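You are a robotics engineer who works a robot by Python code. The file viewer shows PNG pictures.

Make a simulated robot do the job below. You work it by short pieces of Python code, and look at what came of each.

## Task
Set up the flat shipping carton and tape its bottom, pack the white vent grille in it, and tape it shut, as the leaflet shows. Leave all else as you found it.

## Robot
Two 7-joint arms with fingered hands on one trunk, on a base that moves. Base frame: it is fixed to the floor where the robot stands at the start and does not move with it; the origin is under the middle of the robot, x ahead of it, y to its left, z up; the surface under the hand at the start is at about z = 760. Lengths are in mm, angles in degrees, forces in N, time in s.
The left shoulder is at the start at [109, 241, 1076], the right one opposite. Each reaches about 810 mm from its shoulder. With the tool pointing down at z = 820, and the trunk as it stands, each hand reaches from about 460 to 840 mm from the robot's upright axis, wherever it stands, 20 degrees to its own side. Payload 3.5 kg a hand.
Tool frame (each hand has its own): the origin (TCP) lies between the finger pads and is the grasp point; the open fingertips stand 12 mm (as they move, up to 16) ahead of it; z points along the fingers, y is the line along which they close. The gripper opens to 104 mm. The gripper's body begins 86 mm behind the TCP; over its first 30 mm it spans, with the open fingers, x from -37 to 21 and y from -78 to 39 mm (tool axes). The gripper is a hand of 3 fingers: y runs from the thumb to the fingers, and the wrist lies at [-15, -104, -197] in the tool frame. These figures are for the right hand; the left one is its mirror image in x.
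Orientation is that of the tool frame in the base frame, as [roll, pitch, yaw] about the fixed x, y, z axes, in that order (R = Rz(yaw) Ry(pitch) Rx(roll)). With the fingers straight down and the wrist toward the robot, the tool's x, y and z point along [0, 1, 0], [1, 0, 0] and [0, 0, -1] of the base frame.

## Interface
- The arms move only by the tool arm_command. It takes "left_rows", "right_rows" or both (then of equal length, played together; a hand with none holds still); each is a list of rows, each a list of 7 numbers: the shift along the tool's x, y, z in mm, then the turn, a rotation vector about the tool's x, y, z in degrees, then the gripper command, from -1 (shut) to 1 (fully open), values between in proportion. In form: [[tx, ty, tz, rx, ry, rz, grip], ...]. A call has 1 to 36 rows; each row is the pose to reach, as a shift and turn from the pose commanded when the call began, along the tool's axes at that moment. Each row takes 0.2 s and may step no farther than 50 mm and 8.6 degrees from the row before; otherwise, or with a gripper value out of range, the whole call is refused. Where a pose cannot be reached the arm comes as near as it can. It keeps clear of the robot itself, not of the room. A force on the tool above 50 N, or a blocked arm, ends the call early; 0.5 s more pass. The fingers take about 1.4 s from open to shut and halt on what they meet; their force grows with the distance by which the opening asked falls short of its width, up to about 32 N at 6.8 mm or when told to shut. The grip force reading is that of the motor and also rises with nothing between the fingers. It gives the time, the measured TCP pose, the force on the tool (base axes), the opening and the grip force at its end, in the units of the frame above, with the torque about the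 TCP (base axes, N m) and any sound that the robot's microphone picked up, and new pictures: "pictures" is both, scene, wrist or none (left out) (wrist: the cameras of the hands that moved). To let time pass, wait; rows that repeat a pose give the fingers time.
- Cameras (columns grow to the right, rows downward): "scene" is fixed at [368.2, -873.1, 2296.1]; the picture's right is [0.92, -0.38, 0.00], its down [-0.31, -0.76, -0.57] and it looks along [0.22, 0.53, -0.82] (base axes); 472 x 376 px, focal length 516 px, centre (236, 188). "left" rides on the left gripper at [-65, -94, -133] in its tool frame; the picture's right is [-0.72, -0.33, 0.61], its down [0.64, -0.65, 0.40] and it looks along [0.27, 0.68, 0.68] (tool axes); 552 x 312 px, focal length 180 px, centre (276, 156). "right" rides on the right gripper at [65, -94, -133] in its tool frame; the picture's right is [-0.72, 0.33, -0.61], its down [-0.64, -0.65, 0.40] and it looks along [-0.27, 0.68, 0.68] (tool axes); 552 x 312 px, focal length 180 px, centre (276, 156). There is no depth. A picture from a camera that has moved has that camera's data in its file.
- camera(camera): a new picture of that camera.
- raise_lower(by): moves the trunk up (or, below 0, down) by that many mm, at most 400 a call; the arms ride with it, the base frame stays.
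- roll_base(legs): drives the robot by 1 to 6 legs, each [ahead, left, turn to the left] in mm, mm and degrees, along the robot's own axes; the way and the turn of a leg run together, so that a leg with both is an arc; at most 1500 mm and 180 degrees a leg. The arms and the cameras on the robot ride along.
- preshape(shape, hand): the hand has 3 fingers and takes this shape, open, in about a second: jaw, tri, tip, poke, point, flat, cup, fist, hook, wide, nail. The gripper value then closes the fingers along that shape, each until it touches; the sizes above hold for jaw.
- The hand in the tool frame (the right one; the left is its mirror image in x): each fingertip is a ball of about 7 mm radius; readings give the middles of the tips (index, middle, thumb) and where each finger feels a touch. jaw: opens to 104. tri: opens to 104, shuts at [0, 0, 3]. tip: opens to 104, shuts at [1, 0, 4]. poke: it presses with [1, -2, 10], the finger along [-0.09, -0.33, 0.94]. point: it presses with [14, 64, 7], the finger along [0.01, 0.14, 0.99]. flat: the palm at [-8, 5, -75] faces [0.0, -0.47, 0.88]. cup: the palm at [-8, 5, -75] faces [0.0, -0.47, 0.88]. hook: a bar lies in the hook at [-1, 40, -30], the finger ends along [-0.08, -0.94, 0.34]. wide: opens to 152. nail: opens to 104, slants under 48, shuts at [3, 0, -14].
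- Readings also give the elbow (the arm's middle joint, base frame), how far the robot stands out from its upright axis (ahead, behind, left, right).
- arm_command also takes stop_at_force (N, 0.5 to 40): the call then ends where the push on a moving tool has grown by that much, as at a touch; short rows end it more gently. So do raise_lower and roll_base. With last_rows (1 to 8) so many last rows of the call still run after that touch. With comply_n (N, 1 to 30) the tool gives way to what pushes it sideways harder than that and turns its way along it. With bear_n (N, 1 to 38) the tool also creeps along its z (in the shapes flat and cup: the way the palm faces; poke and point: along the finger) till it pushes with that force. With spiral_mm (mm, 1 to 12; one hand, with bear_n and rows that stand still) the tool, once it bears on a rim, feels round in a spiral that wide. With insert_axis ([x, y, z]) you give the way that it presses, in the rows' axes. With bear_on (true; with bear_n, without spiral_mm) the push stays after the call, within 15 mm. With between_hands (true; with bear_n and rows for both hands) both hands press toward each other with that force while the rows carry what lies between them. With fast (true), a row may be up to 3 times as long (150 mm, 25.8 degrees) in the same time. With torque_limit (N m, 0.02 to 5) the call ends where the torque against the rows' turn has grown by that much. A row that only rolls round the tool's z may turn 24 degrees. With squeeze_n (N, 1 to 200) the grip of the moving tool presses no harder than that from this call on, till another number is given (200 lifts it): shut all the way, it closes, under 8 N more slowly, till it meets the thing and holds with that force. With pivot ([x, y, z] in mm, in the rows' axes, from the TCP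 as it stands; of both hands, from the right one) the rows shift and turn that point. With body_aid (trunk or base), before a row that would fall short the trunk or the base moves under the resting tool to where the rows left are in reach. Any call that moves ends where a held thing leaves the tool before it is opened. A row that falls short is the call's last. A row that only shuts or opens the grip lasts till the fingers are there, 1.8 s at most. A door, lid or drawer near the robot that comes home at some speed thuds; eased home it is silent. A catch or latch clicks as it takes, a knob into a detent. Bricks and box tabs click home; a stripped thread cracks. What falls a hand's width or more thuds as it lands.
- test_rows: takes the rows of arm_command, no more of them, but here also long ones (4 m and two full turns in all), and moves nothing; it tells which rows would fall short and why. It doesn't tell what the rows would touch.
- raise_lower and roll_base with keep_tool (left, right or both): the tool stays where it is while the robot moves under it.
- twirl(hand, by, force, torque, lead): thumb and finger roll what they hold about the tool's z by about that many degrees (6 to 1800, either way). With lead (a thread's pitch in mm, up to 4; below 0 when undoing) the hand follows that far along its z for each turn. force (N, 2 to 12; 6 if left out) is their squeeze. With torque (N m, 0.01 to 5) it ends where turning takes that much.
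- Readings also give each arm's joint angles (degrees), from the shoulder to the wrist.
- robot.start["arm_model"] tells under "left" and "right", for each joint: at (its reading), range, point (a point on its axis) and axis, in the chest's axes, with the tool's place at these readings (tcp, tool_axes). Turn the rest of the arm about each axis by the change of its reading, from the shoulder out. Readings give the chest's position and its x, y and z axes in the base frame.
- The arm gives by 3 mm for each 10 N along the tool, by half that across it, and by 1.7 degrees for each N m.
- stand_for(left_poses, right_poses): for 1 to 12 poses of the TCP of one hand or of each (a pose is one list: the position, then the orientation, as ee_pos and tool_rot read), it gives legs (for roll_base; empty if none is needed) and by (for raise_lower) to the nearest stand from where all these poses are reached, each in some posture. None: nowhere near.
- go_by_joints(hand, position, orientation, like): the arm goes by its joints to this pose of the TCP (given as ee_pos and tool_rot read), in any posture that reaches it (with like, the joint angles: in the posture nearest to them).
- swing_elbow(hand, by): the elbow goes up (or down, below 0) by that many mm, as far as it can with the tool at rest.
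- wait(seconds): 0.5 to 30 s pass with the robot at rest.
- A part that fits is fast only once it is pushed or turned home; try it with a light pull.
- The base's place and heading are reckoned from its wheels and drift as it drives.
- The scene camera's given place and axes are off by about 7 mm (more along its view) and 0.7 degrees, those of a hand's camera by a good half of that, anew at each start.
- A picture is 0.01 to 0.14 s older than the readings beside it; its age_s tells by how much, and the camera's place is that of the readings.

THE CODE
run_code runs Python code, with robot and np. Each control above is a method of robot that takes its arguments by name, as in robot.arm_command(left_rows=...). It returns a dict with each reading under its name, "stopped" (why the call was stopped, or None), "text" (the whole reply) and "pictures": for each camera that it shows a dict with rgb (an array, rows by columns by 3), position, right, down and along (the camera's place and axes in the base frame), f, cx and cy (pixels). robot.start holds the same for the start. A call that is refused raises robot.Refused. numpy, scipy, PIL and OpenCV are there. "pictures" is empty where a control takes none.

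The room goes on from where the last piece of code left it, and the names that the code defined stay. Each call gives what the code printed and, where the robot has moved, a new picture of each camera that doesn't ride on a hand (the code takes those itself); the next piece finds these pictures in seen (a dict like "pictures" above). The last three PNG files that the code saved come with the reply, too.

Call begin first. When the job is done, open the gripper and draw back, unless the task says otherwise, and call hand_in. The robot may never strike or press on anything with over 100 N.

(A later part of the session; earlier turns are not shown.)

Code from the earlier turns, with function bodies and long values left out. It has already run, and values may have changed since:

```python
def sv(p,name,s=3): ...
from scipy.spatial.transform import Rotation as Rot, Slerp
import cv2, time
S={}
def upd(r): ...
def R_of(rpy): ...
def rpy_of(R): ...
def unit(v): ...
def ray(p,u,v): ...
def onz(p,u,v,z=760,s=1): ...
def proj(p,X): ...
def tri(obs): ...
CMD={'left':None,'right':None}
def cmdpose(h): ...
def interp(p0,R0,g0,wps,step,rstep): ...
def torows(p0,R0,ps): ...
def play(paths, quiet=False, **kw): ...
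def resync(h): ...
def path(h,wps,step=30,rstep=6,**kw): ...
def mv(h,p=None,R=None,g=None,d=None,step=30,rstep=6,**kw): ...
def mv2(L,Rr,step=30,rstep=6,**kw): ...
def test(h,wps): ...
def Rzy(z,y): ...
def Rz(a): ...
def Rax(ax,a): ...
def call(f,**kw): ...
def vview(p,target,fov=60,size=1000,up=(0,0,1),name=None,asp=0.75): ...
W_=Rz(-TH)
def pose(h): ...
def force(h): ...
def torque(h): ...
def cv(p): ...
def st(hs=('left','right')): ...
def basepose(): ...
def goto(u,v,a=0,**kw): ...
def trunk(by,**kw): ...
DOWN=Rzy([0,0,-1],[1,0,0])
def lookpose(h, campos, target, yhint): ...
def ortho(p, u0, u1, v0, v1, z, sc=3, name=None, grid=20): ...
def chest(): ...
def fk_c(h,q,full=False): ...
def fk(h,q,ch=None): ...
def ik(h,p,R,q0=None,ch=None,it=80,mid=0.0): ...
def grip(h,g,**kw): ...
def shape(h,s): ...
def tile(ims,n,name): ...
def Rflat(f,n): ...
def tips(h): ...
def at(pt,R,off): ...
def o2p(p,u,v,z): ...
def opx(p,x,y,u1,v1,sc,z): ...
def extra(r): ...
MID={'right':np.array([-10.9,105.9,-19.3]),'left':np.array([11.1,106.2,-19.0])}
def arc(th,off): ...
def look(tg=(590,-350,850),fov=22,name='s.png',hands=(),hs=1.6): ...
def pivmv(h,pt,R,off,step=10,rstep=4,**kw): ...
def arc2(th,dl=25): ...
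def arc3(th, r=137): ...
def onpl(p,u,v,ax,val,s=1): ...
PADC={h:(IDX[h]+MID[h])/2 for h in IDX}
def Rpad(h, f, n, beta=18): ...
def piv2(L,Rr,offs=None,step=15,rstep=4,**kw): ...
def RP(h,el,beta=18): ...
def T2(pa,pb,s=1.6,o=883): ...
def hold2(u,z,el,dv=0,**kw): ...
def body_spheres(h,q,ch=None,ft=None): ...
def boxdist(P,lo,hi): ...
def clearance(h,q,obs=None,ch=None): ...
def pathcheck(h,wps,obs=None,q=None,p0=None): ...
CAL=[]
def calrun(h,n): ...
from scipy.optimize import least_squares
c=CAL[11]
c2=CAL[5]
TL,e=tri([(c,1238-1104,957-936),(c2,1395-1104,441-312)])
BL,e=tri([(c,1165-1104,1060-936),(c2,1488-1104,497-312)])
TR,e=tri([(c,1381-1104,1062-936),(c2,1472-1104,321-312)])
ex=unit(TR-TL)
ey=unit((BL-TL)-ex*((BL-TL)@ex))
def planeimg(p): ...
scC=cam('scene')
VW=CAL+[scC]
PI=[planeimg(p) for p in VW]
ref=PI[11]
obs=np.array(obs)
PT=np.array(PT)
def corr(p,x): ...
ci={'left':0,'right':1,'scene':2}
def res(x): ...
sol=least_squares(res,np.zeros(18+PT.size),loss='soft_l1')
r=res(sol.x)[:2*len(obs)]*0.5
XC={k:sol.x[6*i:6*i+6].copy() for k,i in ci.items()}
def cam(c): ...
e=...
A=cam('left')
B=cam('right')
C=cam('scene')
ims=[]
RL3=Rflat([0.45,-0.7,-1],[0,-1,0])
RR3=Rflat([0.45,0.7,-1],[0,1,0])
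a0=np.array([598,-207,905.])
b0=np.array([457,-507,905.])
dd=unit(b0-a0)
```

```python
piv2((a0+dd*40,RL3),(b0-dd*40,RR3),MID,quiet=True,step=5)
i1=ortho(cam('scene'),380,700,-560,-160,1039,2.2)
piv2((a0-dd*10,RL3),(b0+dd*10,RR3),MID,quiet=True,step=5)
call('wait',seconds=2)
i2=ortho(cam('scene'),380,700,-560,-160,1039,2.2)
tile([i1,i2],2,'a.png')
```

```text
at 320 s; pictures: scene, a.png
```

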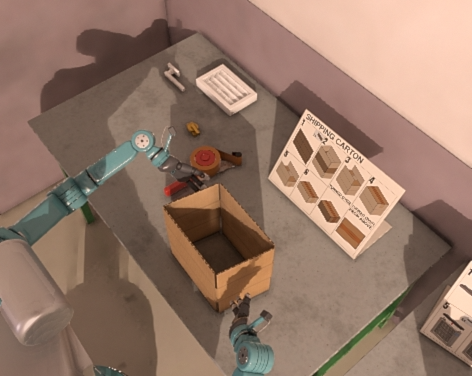

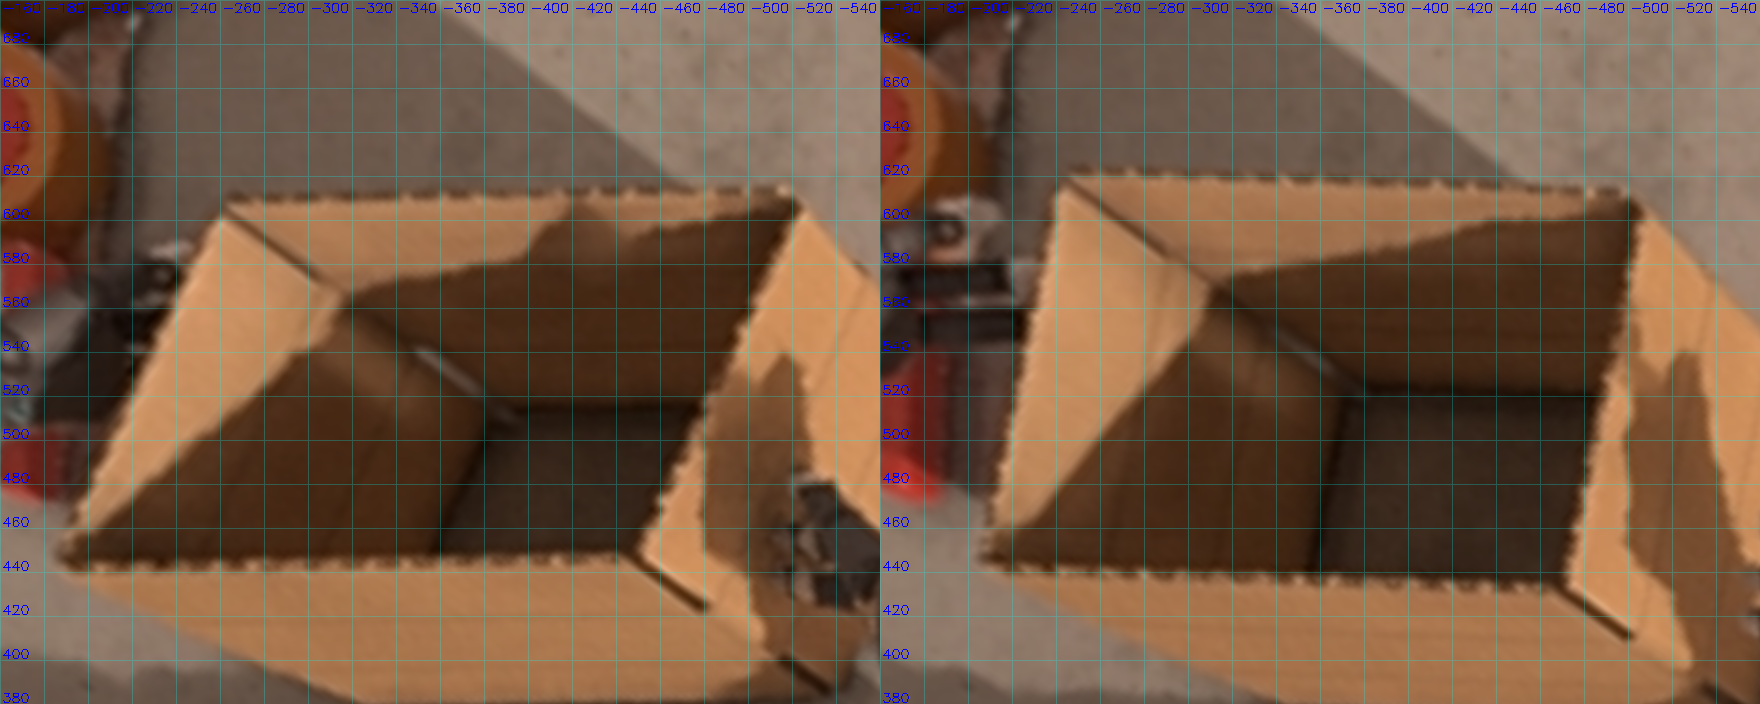

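```python
a1=np.array([465,-203,905.]); b1=np.array([590,-506,905.])
piv2(([598,-170,905],RL3),([457,-540,905],RR3),MID,quiet=True,step=25)
piv2((a1+[0,25,0],RL3),(b1+[0,-25,0],RR3),MID,quiet=True,step=25)
piv2((a1,RL3),(b1,RR3),MID,quiet=True,step=5)
dd=unit(b1-a1)
for k in range(4,25,4):
    piv2((a1+dd*k,RL3),(b1-dd*k,RR3),MID,quiet=True,step=5)
    print(k,force('left'),force('right'),np.linalg.norm(tips('left')[1]-tips('right')[1]))
i1=ortho(cam('scene'),380,700,-560,-160,1039,2.2)
piv2((a1-dd*5,RL3),(b1+dd*5,RR3),MID,quiet=True,step=5)
call('wait',seconds=2)
i2=ortho(cam('scene'),380,700,-560,-160,1039,2.2)
tile([i1,i2],2,'a.png')
```

```text
4 [ 0.6 -0.2  0.4] [ 0.9 -0.3  0.1] 320.9568217865406
8 [ 0.5 -0.2  0.1] [-0.3 -1.3 -0.1] 311.92711042692804
12 [-1.2  0.7 -0.3] [ 0.8 -0.3 -0.2] 306.03654224746344
16 [-0.2  0.8 -0.2] [ 0.5 -0.2 -0.3] 294.8498929292815
20 [0.6 0.1 0.4] [ 0.9 -0.1 -0.3] 288.1037501634185
24 [-0.8  1.   0.2] [-0.2  0.3  0.4] 282.9878883139404
at 332 s; pictures: scene, a.png
```

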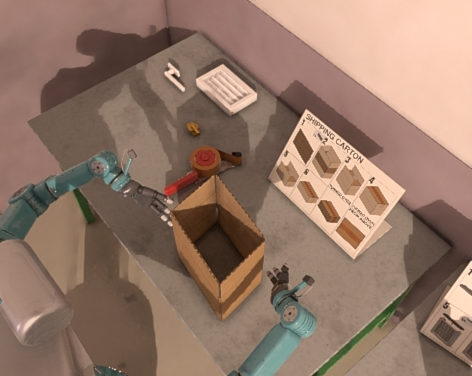

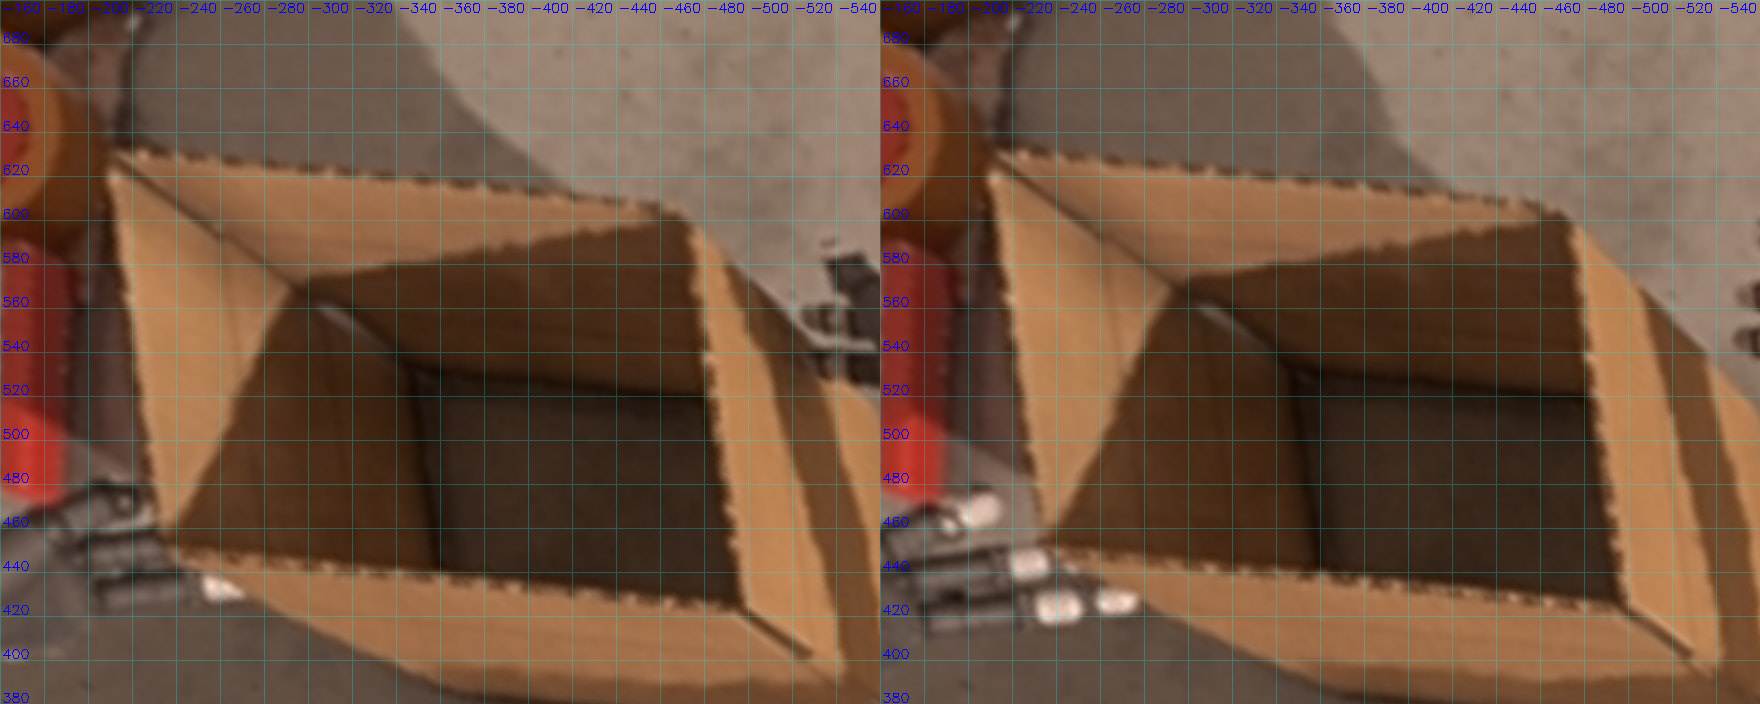

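```python
piv2(([465,-170,905],RL3),([590,-540,905],RR3),MID,quiet=True,step=25)
piv2(([598,-180,905],RL3),([457,-530,905],RR3),MID,quiet=True,step=25)
piv2(([598,-203,905],RL3),([457,-503,905],RR3),MID,quiet=True,step=4)
piv2(([584,-213,905],RL3),([472,-492,905],RR3),MID,quiet=True,step=2)
print(force('left'),force('right'))
piv2(([586,-190,905],RL3),([470,-515,905],RR3),MID,quiet=True,step=5)
ortho(cam('scene'),380,700,-560,-160,1039,2.4,'a.png')
```

```text
[-0.9  1.   0.3] [ 0.2 -0.6  0.4]
at 340 s; pictures: scene, a.png
```

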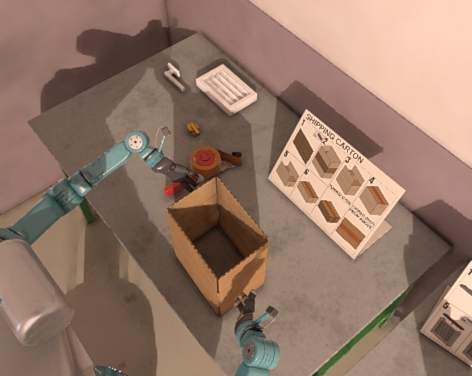

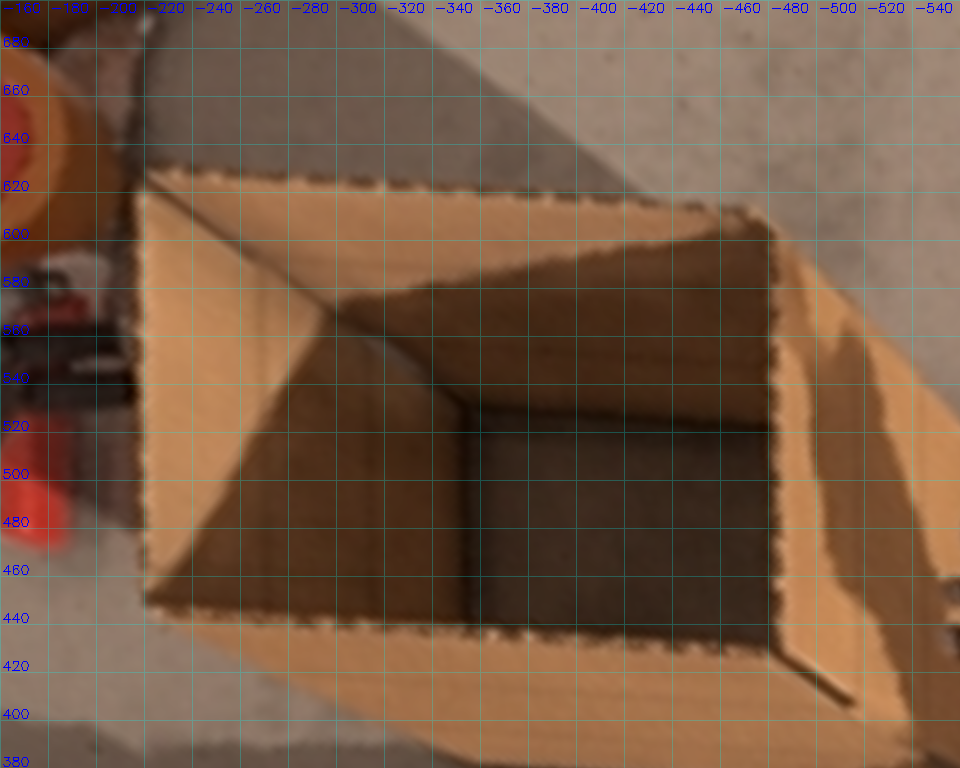

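```python
piv2(([590,-200,905],RL3),([465,-503,905],RR3),MID,quiet=True,step=5)
piv2(([590,-210,905],RL3),([465,-493,905],RR3),MID,quiet=True,step=2)
piv2(([578,-214,905],RL3),([477,-489,905],RR3),MID,quiet=True,step=2)
print(force('left'),force('right'),tips('left')[1],tips('right')[1])
piv2(([578,-190,905],RL3),([477,-515,905],RR3),MID,quiet=True,step=5)
ortho(cam('scene'),380,700,-560,-160,1039,2.4,'a.png')
```

```text
[ 0.  -0.2 -0.2] [ 0.3 -0.6 -0.1] [ 578.2 -211.4  905.3] [ 476.2 -488.4  906.3]
at 347 s; pictures: scene, a.png
```

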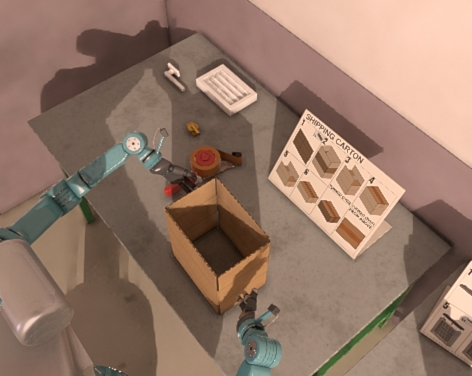

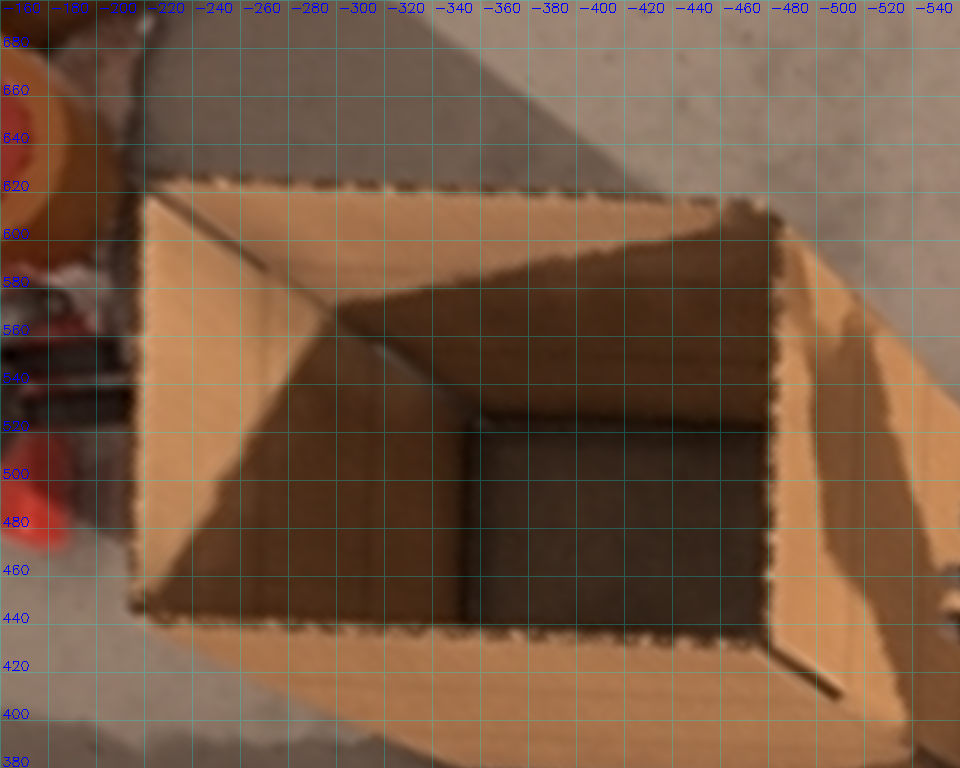

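```python
BX=dict(c=np.array([528.5,-350.]),yaw=-2.0)
def bx(a,b,z):  # a: across (away from the robot), b: along the seam (to the left)
    q=Rz(-BX['yaw'])@np.array([a,b,0.]) if False else Rz(BX['yaw'])@np.array([a,b,0.])
    return np.array([BX['c'][0]+q[0],BX['c'][1]+q[1],z])
print(bx(0,132,948),bx(0,-132,948))
RL4=Rflat([0.25,-0.7,-1],[0,-1,0]); RR4=Rflat([0.25,0.7,-1],[0,1,0])
def sflap(ph,s,hz,r=62):
    t=np.radians(ph); b=132-r*np.sin(t)+9*np.cos(t); z=hz+r*np.cos(t)+9*np.sin(t)
    return bx(-5,s*b,z)
piv2((sflap(0,1,948)+[0,15,0],RL4),(sflap(0,-1,948)+[0,-15,0],RR4),MID,step=15)
for ph in range(0,81,10):
    piv2((sflap(ph,1,948),RL4),(sflap(ph,-1,948),RR4),MID,step=6,quiet=True)
    print(ph,force('left'),force('right'))
    if max(np.linalg.norm(force('left')),np.linalg.norm(force('right')))>8: break
_=look((530,-350,950),24,hands=('left','right'))
```

```text
[ 533.1 -218.1  948. ] [ 523.9 -481.9  948. ]
  left p [ 511.8 -201.1 1118. ] z [-0.02, -0.99, 0.1] y [0.24, -0.1, -0.96] F [ 0.2  0.1 -0.5] T [-0.02, -0.01, 0.02] w 0.0 gf 0.1 j [ 84  35 -30  71 104 -92 116]
  right p [ 502.4 -497.  1117.9] z [-0.02, 0.99, 0.1] y [0.24, 0.1, -0.96] F [-0.9 -0.1 -0.2] T [0.02, 0.02, -0.04] w 96.2 gf 0.0 j [ 82  31 -26  73 101 -93 119]
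0 [1.6 0.1 0.1] [ 0.6 -0.7  0.6]
10 [-0.4  2.   1.3] [-0.8 -1.4  0.7]
20 [0.1 3.8 2.4] [-0.5 -3.6 -0.5]
30 [0.5 5.6 0.8] [-0.5 -4.8  0.7]
40 [0.2 5.5 1.7] [-1.2 -5.3  0.3]
50 [0.2 4.9 1.5] [-0.6 -3.5  1.1]
60 [0.4 4.3 2.6] [ 1.1 -1.6  3.2]
70 [-0.9  1.8  3.6] [ 1.  -0.7  4.1]
80 [-0.8  1.6  3.6] [ 1.2 -1.3  3.4]
at 357 s; pictures: scene, s.png, h.png
```

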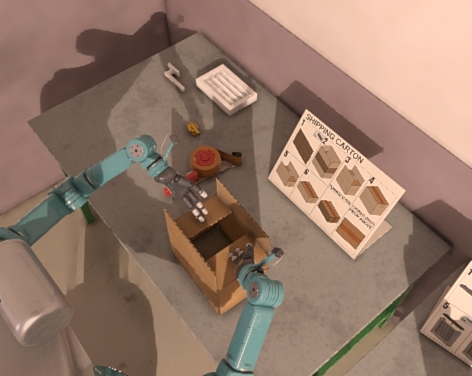

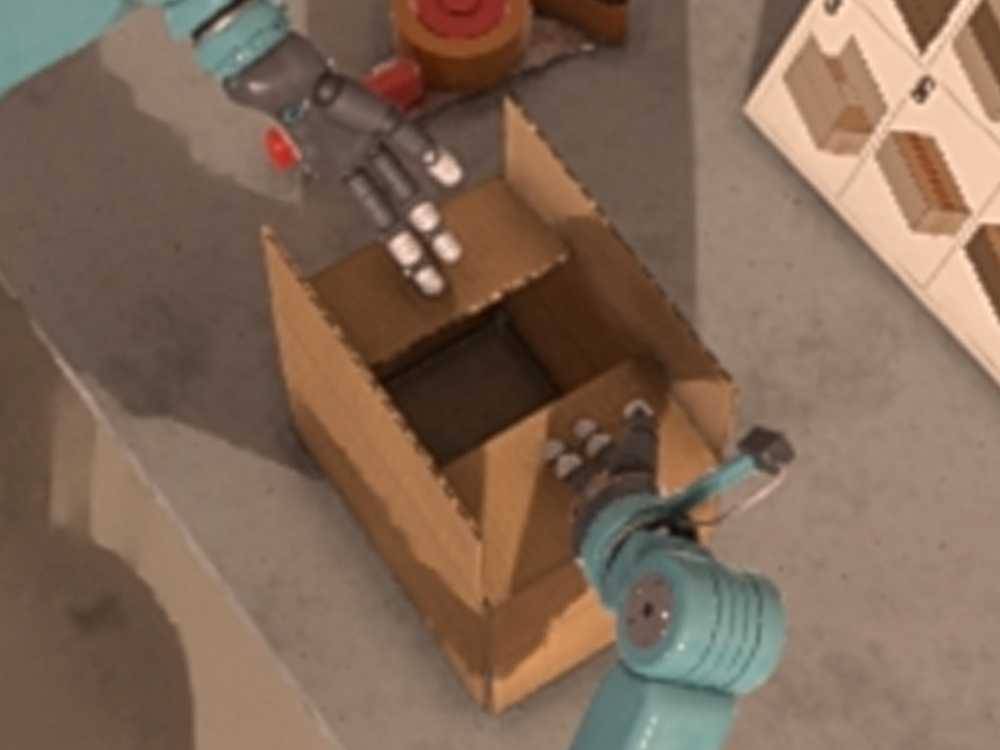

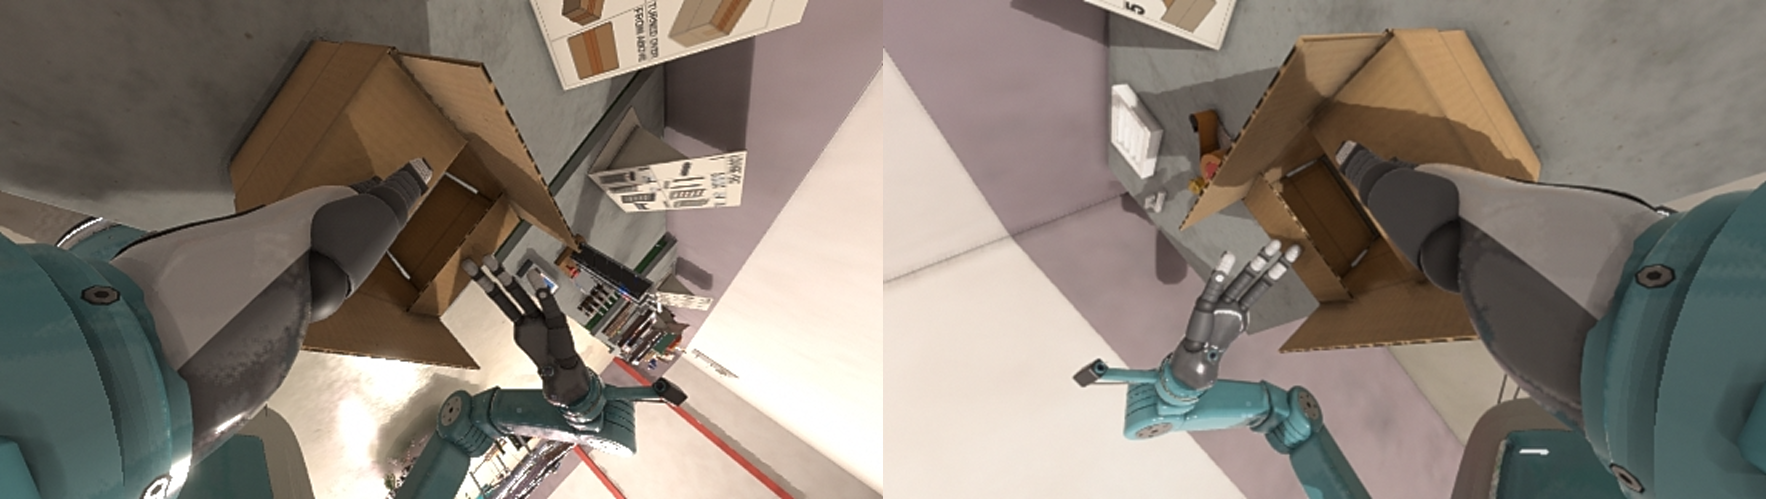

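```python
for ph in range(88,121,8):
    piv2((sflap(ph,1,948),RL4),(sflap(ph,-1,948),RR4),MID,step=6,quiet=True)
    print(ph,force('left'),force('right'))
    if max(np.linalg.norm(force('left')),np.linalg.norm(force('right')))>8: break
for ph in range(112,60,-8):
    piv2((sflap(ph,1,948),RL4),(sflap(ph,-1,948),RR4),MID,step=6,quiet=True)
    print(ph,force('left'),force('right'))
piv2((bx(-5,120,1050),RL4),(bx(-5,-120,1050),RR4),MID,step=15,quiet=True)
_=look((530,-350,950),24,hands=('left','right'))
```

```text
88 [-0.5  0.2  3.8] [ 0.4 -1.3  2.9]
96 [0.2 0.7 4.2] [ 1.2 -1.1  4. ]
104 [-0.4  0.3  2.6] [ 0.5 -0.2  2.2]
112 [-0.5  0.6  3.3] [0.3 0.9 2.7]
120 [-0.5 -0.5  5.5] [-0.1  2.6  1.9]
112 [ 0.7 -1.1  0.9] [-0.8  0.6  2.1]
104 [-0.9 -0.4  0.9] [0.  1.1 0.6]
96 [-0.1 -0.4  1.6] [-0.5 -0.1  2. ]
88 [ 0.5 -0.4  2.4] [-0.1  0.3  0.6]
80 [-0.7  0.2  0. ] [0.7 1.  0. ]
72 [ 0.5  0.5 -0.2] [ 0.3 -0.1  0.1]
64 [ 0.1 -0.2  0. ] [ 0.4 -0.4 -0.7]
at 370 s; pictures: scene, s.png, h.png
```

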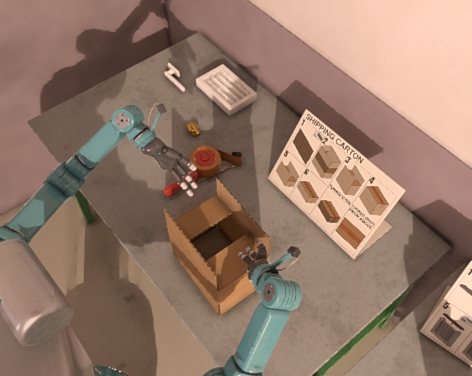

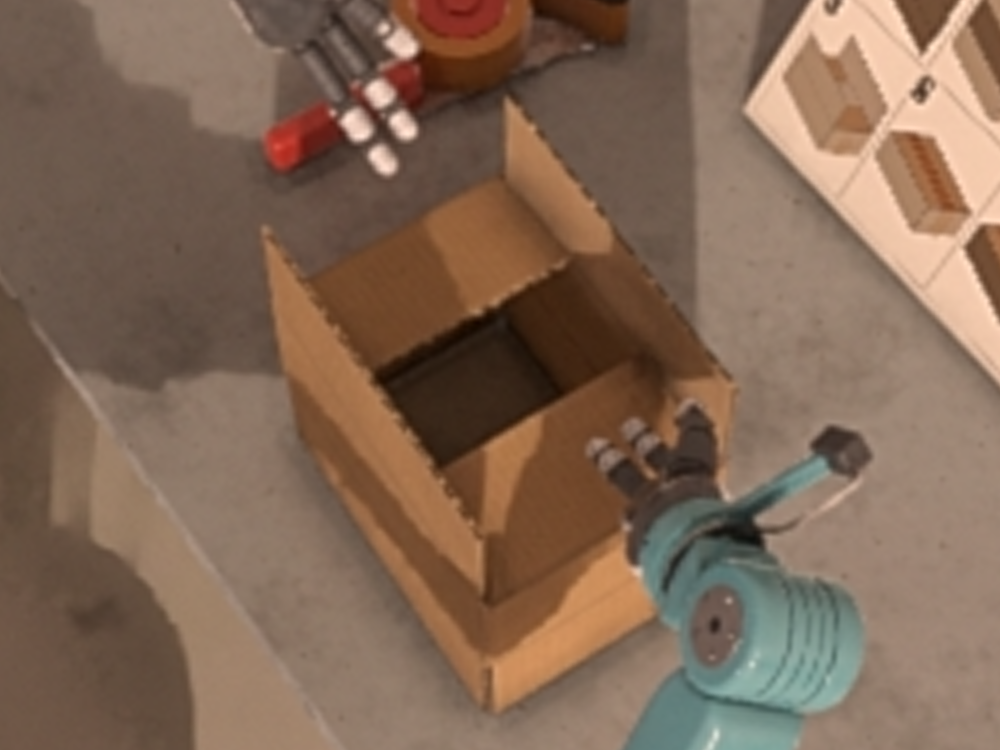

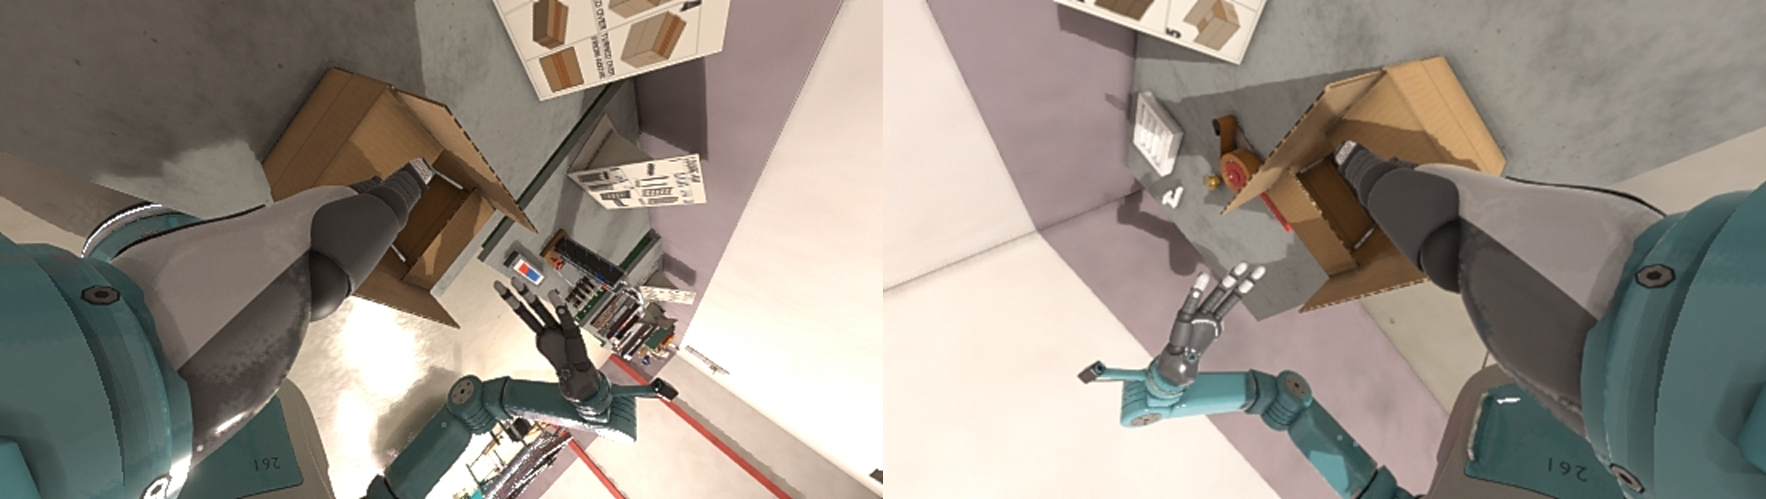

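```python
piv2((sflap(72,1,948),RL4),(sflap(72,-1,948),RR4),MID,step=15,quiet=True)
for ph in list(range(80,137,8)):
    piv2((sflap(ph,1,948),RL4),(sflap(ph,-1,948),RR4),MID,step=6,quiet=True)
    print(ph,force('left'),force('right'),tips('left')[1]-sflap(ph,1,948))
    if max(np.linalg.norm(force('left')),np.linalg.norm(force('right')))>9: break
call('wait',seconds=3); print(force('left'),force('right'))
for ph in range(128,70,-8):
    piv2((sflap(ph,1,948),RL4),(sflap(ph,-1,948),RR4),MID,step=6,quiet=True)
    print(ph,force('left'),force('right'))
piv2((bx(-5,150,1050),RL4),(bx(-5,-150,1050),RR4),MID,step=15,quiet=True)
_=look((530,-350,950),24,hands=('left','right'))
```

```text
80 [-0.5  0.1  0.3] [-0.2 -0.  -0.2] [0.3 0.1 1. ]
88 [-0.1  0.6  0.7] [ 0.3 -0.5  2. ] [-0.1 -0.4  2.9]
96 [-0.1  0.2  0.7] [ 0.6 -0.3  1.9] [0.2 1.6 0.2]
104 [-0.2  0.5  1.9] [-0.7  0.9  1.8] [0.4 1.3 0.6]
112 [0.5 0.6 2. ] [-1.2  1.3  1.9] [-1.4  0.5  0.2]
120 [0.  0.  3.5] [0.  0.8 2.7] [-0.3 -0.2  2.9]
128 [ 0.1 -1.2  5.4] [-0.4  2.   2.7] [-0.4 -0.3  3.3]
136 [ 0.1 -5.4 11.3] [ 0.3  7.3 11.3] [-1.8 -4.   8.4]
[-0.7 -8.3  8.5] [0.3 7.2 9.9]
128 [ 0.3 -3.   1. ] [0.1 1.6 2.6]
120 [ 0.6 -2.4  2.1] [0.9 0.4 0.8]
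112 [ 0.4 -0.9  1.5] [-0.6  0.9 -0.1]
104 [ 0.3 -1.4  0.6] [-0.  -0.1 -0.1]
96 [ 0.   0.  -0.1] [ 0.2  0.8 -0.4]
88 [-0.7  0.2 -0.3] [0.1 0.5 0. ]
80 [ 0.5 -0.3  0.3] [-0.4 -0.2  0.4]
72 [-0.4  0.2  0.4] [ 0.5 -1.  -0.2]
at 391 s; pictures: scene, s.png, h.png
```

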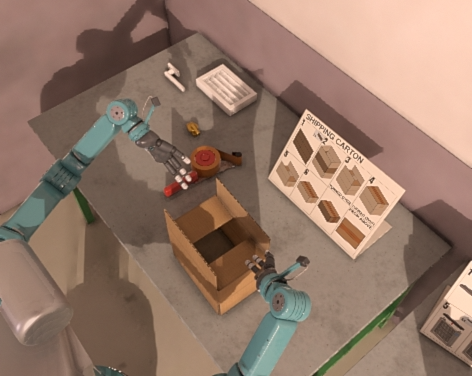

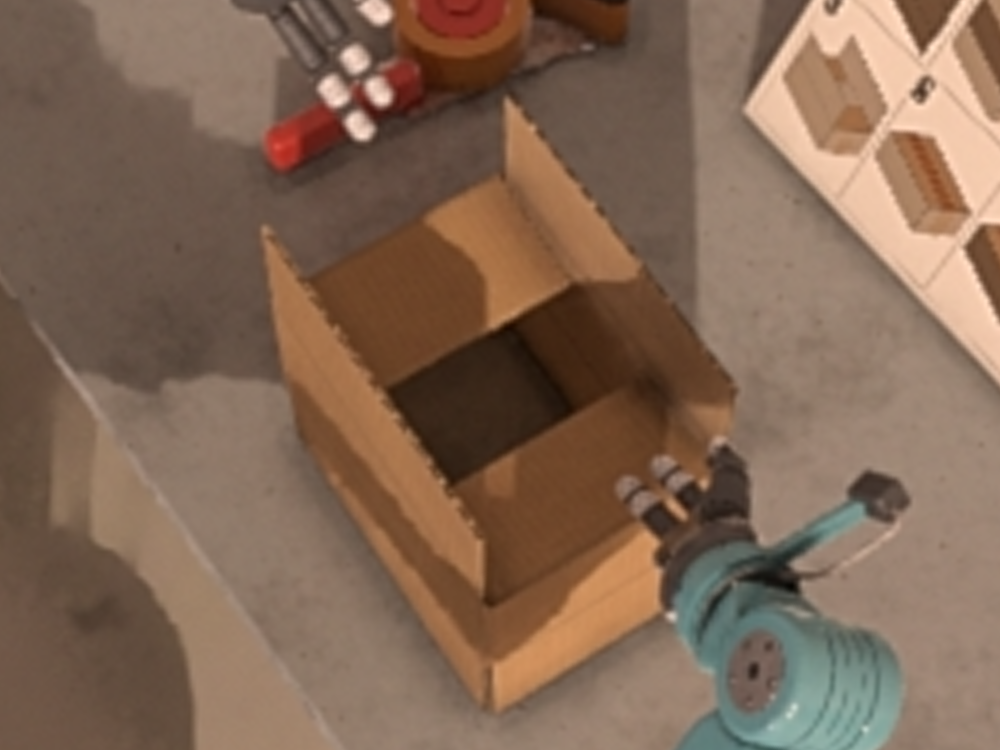

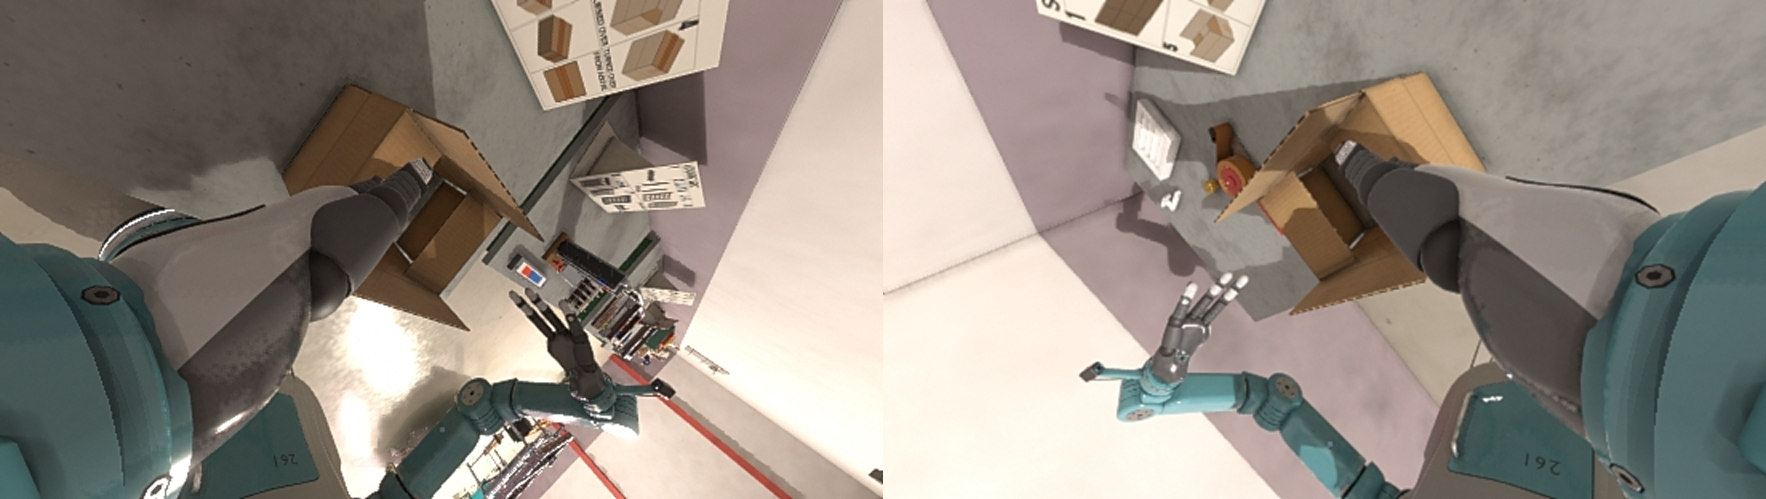

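```python
piv2((bx(-5,200,1120),RL4),(bx(-5,-200,1120),RR4),MID,step=25,quiet=True)
shape('left','jaw');shape('right','jaw')
mv2(([480,-110,1120],DOWN),([480,-590,1120],DOWN),quiet=True)
goto(-30,90,0)
st()
```

```text
base [-23.7 105.   -0.1]
  left p [ 558.3  353.2 1121. ] z [-0.0, 0.0, -1.0] y [1.0, 0.01, -0.0] F [-1.  -0.7 -0.1] T [-0.01, 0.0, -0.01] w 96.7 gf 0.0 j [113  44 -63  94  72 -99  44]
  right p [ 564.3 -126.8 1121.1] z [-0.01, -0.0, -1.0] y [1.0, 0.01, -0.01] F [0.3 0.  0.4] T [0.02, 0.0, 0.0] w 96.5 gf 0.1 j [116  42 -67  92  73 -97  45]
at 402 s; pictures: scene
```

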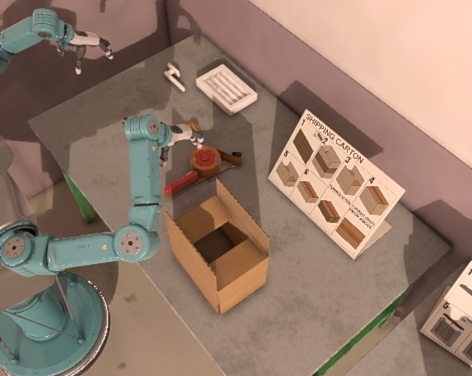

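```python
PTO=PT+sol.x[18:].reshape(-1,3); GRID=[(x,y) for y in range(60,320,35) for x in range(65,440,35)]
nobs=np.bincount(obs[:,1].astype(int),minlength=len(PT))
T_=np.zeros(3)
def pose(h): return W_@np.array(S[h+'_ee_pos'],float)+T_,W_@R_of(S[h+'_tool_rot'])
def chest(): return W_@np.array(S['chest position'],float)+T_, W_@np.array(S['chest axes'],float).T
W0=W_.copy()
def cv(p,fixed=False):
    q=dict(p); M=W0 if fixed else W_
    for k in('position','right','down','along'): q[k]=M@np.array(p[k],float)
    if not fixed: q['position']=q['position']+T_
    return q
def cam(c):
    q=corr(cv(robot.camera(camera=c)['pictures'][c],c=='scene'),XC[c]); q['name']=c
    if c!='scene': q['pose']=pose(c)
    return q
def basepose():
    x,y,a=S['robot x, y, heading']; p=W_@np.array([x,y,0])+T_; return np.array([p[0],p[1],a+np.degrees(np.arctan2(W_[1,0],W_[0,0]))])
def leafobs(p,m=30):
    im=planeimg(p); out=[]
    for j,(x,y) in enumerate(GRID):
        if nobs[j]<6: continue
        t=ref[y-22:y+23,x-22:x+23]; mm=22+m; y0,x0=max(0,y-mm),max(0,x-mm)
        r=cv2.matchTemplate(im[y0:y+mm+1,x0:x+mm+1],t,cv2.TM_CCOEFF_NORMED); _,mx,_,l=cv2.minMaxLoc(r)
        if mx>0.8 and 0<l[0]<r.shape[1]-1 and 0<l[1]<r.shape[0]-1:
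            a,b=l; dx=(r[b,a-1]-r[b,a+1])/(2*(r[b,a-1]-2*mx+r[b,a+1])); dy=(r[b-1,a]-r[b+1,a])/(2*(r[b-1,a]-2*mx+r[b+1,a]))
            out.append((j,*proj(p,TL+(x0+a+dx+22-30)*ex+(y0+b+dy+22-30)*ey)))
    return np.array(out)
def register(ps,apply=True,m=40):
    global W_,T_
    O=[(p,leafobs(p,m)) for p in ps]; O=[(p,o) for p,o in O if len(o)>=4]
    if not O: print('no leaflet'); return
    c0=np.r_[basepose()[:2],0]
    def rs(x):
        out=[]
        for p,o in O:
            X=(PTO[o[:,0].astype(int)]-c0-[x[0],x[1],0])@Rz(x[2])+c0
            out.append(((proj(p,X)-o[:,1:])/0.3).ravel())
        return np.concatenate(out+[x/np.array([20,20,1.0])])
    s=least_squares(rs,np.zeros(3),loss='cauchy'); x=s.x
    cov=np.linalg.inv(s.jac.T@s.jac)
    print('register n',[len(o) for p,o in O],'shift',[round(float(a),2) for a in x],'sd',[round(float(a),2) for a in np.sqrt(np.diag(cov))],'med px',round(float(np.median(np.abs(s.fun))*0.3),2))
    if apply:
        W_=Rz(x[2])@W_; T_=Rz(x[2])@(T_-c0)+c0+[x[0],x[1],0]; CMD['left']=CMD['right']=None
goto(20,190,0)
R=Rz(-10)@DOWN
mv2(([680,230,960],Rz(-50)@DOWN),([620,-60,960],R))
A=cam('left');B=cam('right'); register([A,B])
A=cam('left');B=cam('right')
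tile([cv2.resize(np.asarray(p['rgb']).astype(np.uint8),None,fx=1.6,fy=1.6) for p in(A,B)],2,'h.png')
tile([ortho(p,500,880,-130,80,800,2.6) for p in(A,B)],2,'a.png')
```

```text
base [ 19.2 193.3   0.1]
  left p [680.1 229.3 960.4] z [0.0, -0.0, -1.0] y [0.64, -0.77, 0.0] F [-0.2 -0.6  0.5] T [-0.02, -0.01, -0.01] w 96.7 gf 0.0 j [ 96  16 -66  64  78 -70  -6]
  right p [619.4 -60.3 961.8] z [-0.0, 0.0, -1.0] y [0.99, -0.17, -0.0] F [-0.5  0.4  0.5] T [0.01, -0.0, 0.02] w 96.5 gf 0.0 j [ 98  50 -74 104  58 -86  62]
register n [69, 9] shift [-1.69, -17.67, 0.35] sd [1.26, 1.99, 0.13] med px 0.23
at 408 s; pictures: scene, h.png, a.png
```

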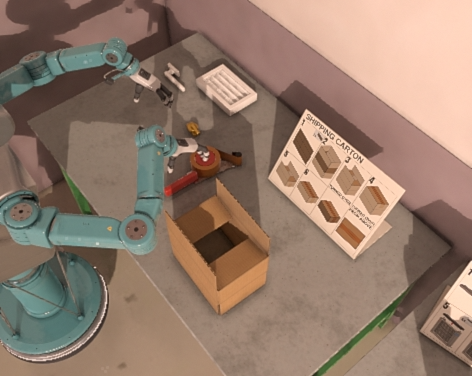

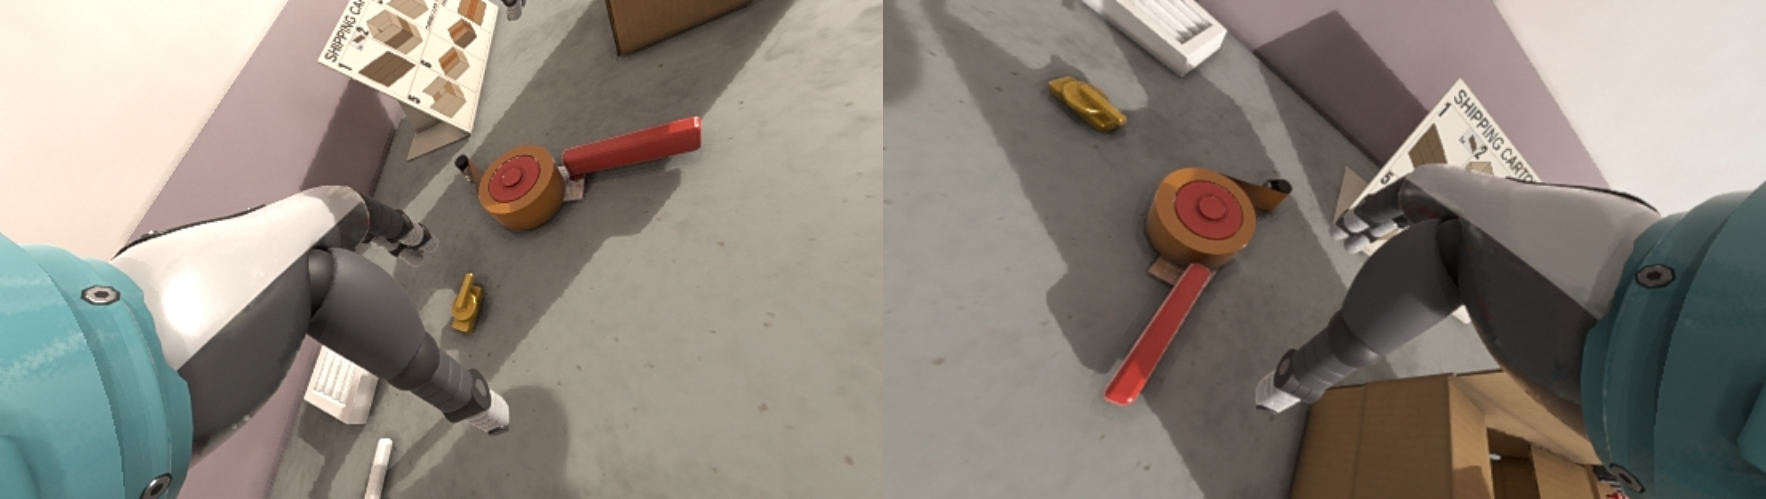

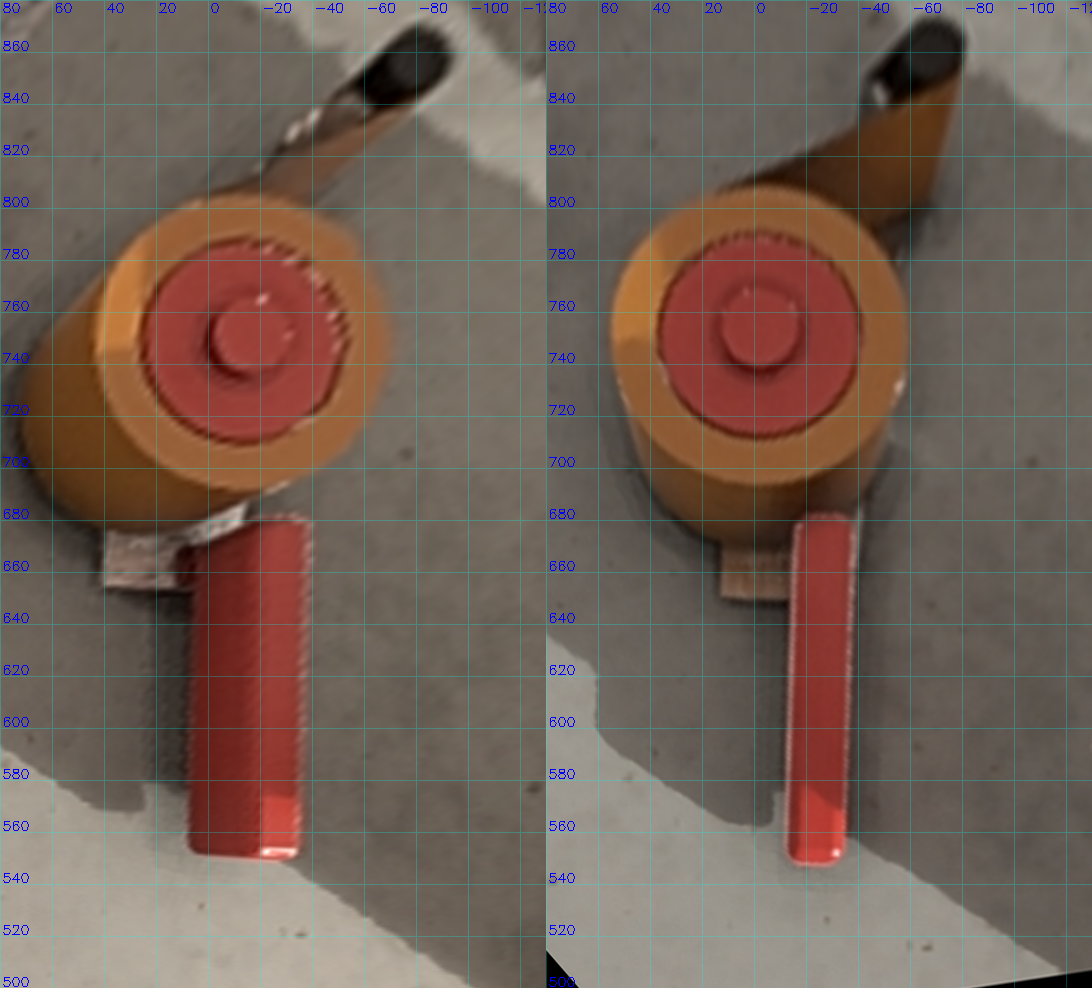

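```python
def TO(pa,pb): return tri([opx(A,*pa,880,80,2.6,800),opx(B,pb[0]-546,pb[1],880,80,2.6,800)])
for n,pa,pb in [('roll top c',(245,341),(759,335)),('knob',(254,336),(759,326)),('roller top',(419,59),(934,52)),('handle rear top',(281,857),(816,862)),('handle front top',(288,517),(826,515)),('plate corner',(104,587),(722,598))]:
    print(n,TO(pa,pb))
tile([vview(A,[660,-20,790],70,900)['rgb'],vview(B,[700,-20,790],70,900)['rgb']],2,'a.png')
```

```text
roll top c (array([740.3,  -1.9, 814.3]), [0.2, 0.2])
knob (array([740. ,  -1.8, 818.4]), [0.5, 0.5])
roller top (array([843.8, -65.9, 814.1]), [0.3, 0.3])
handle rear top (array([549.4, -23.7, 804.5]), [1.2, 1.2])
handle front top (array([679.8, -27.3, 803.8]), [0.1, 0.1])
plate corner (array([665.2,  14.1, 762.2]), [0.0, 0.0])
at 408 s; pictures: a.png
```

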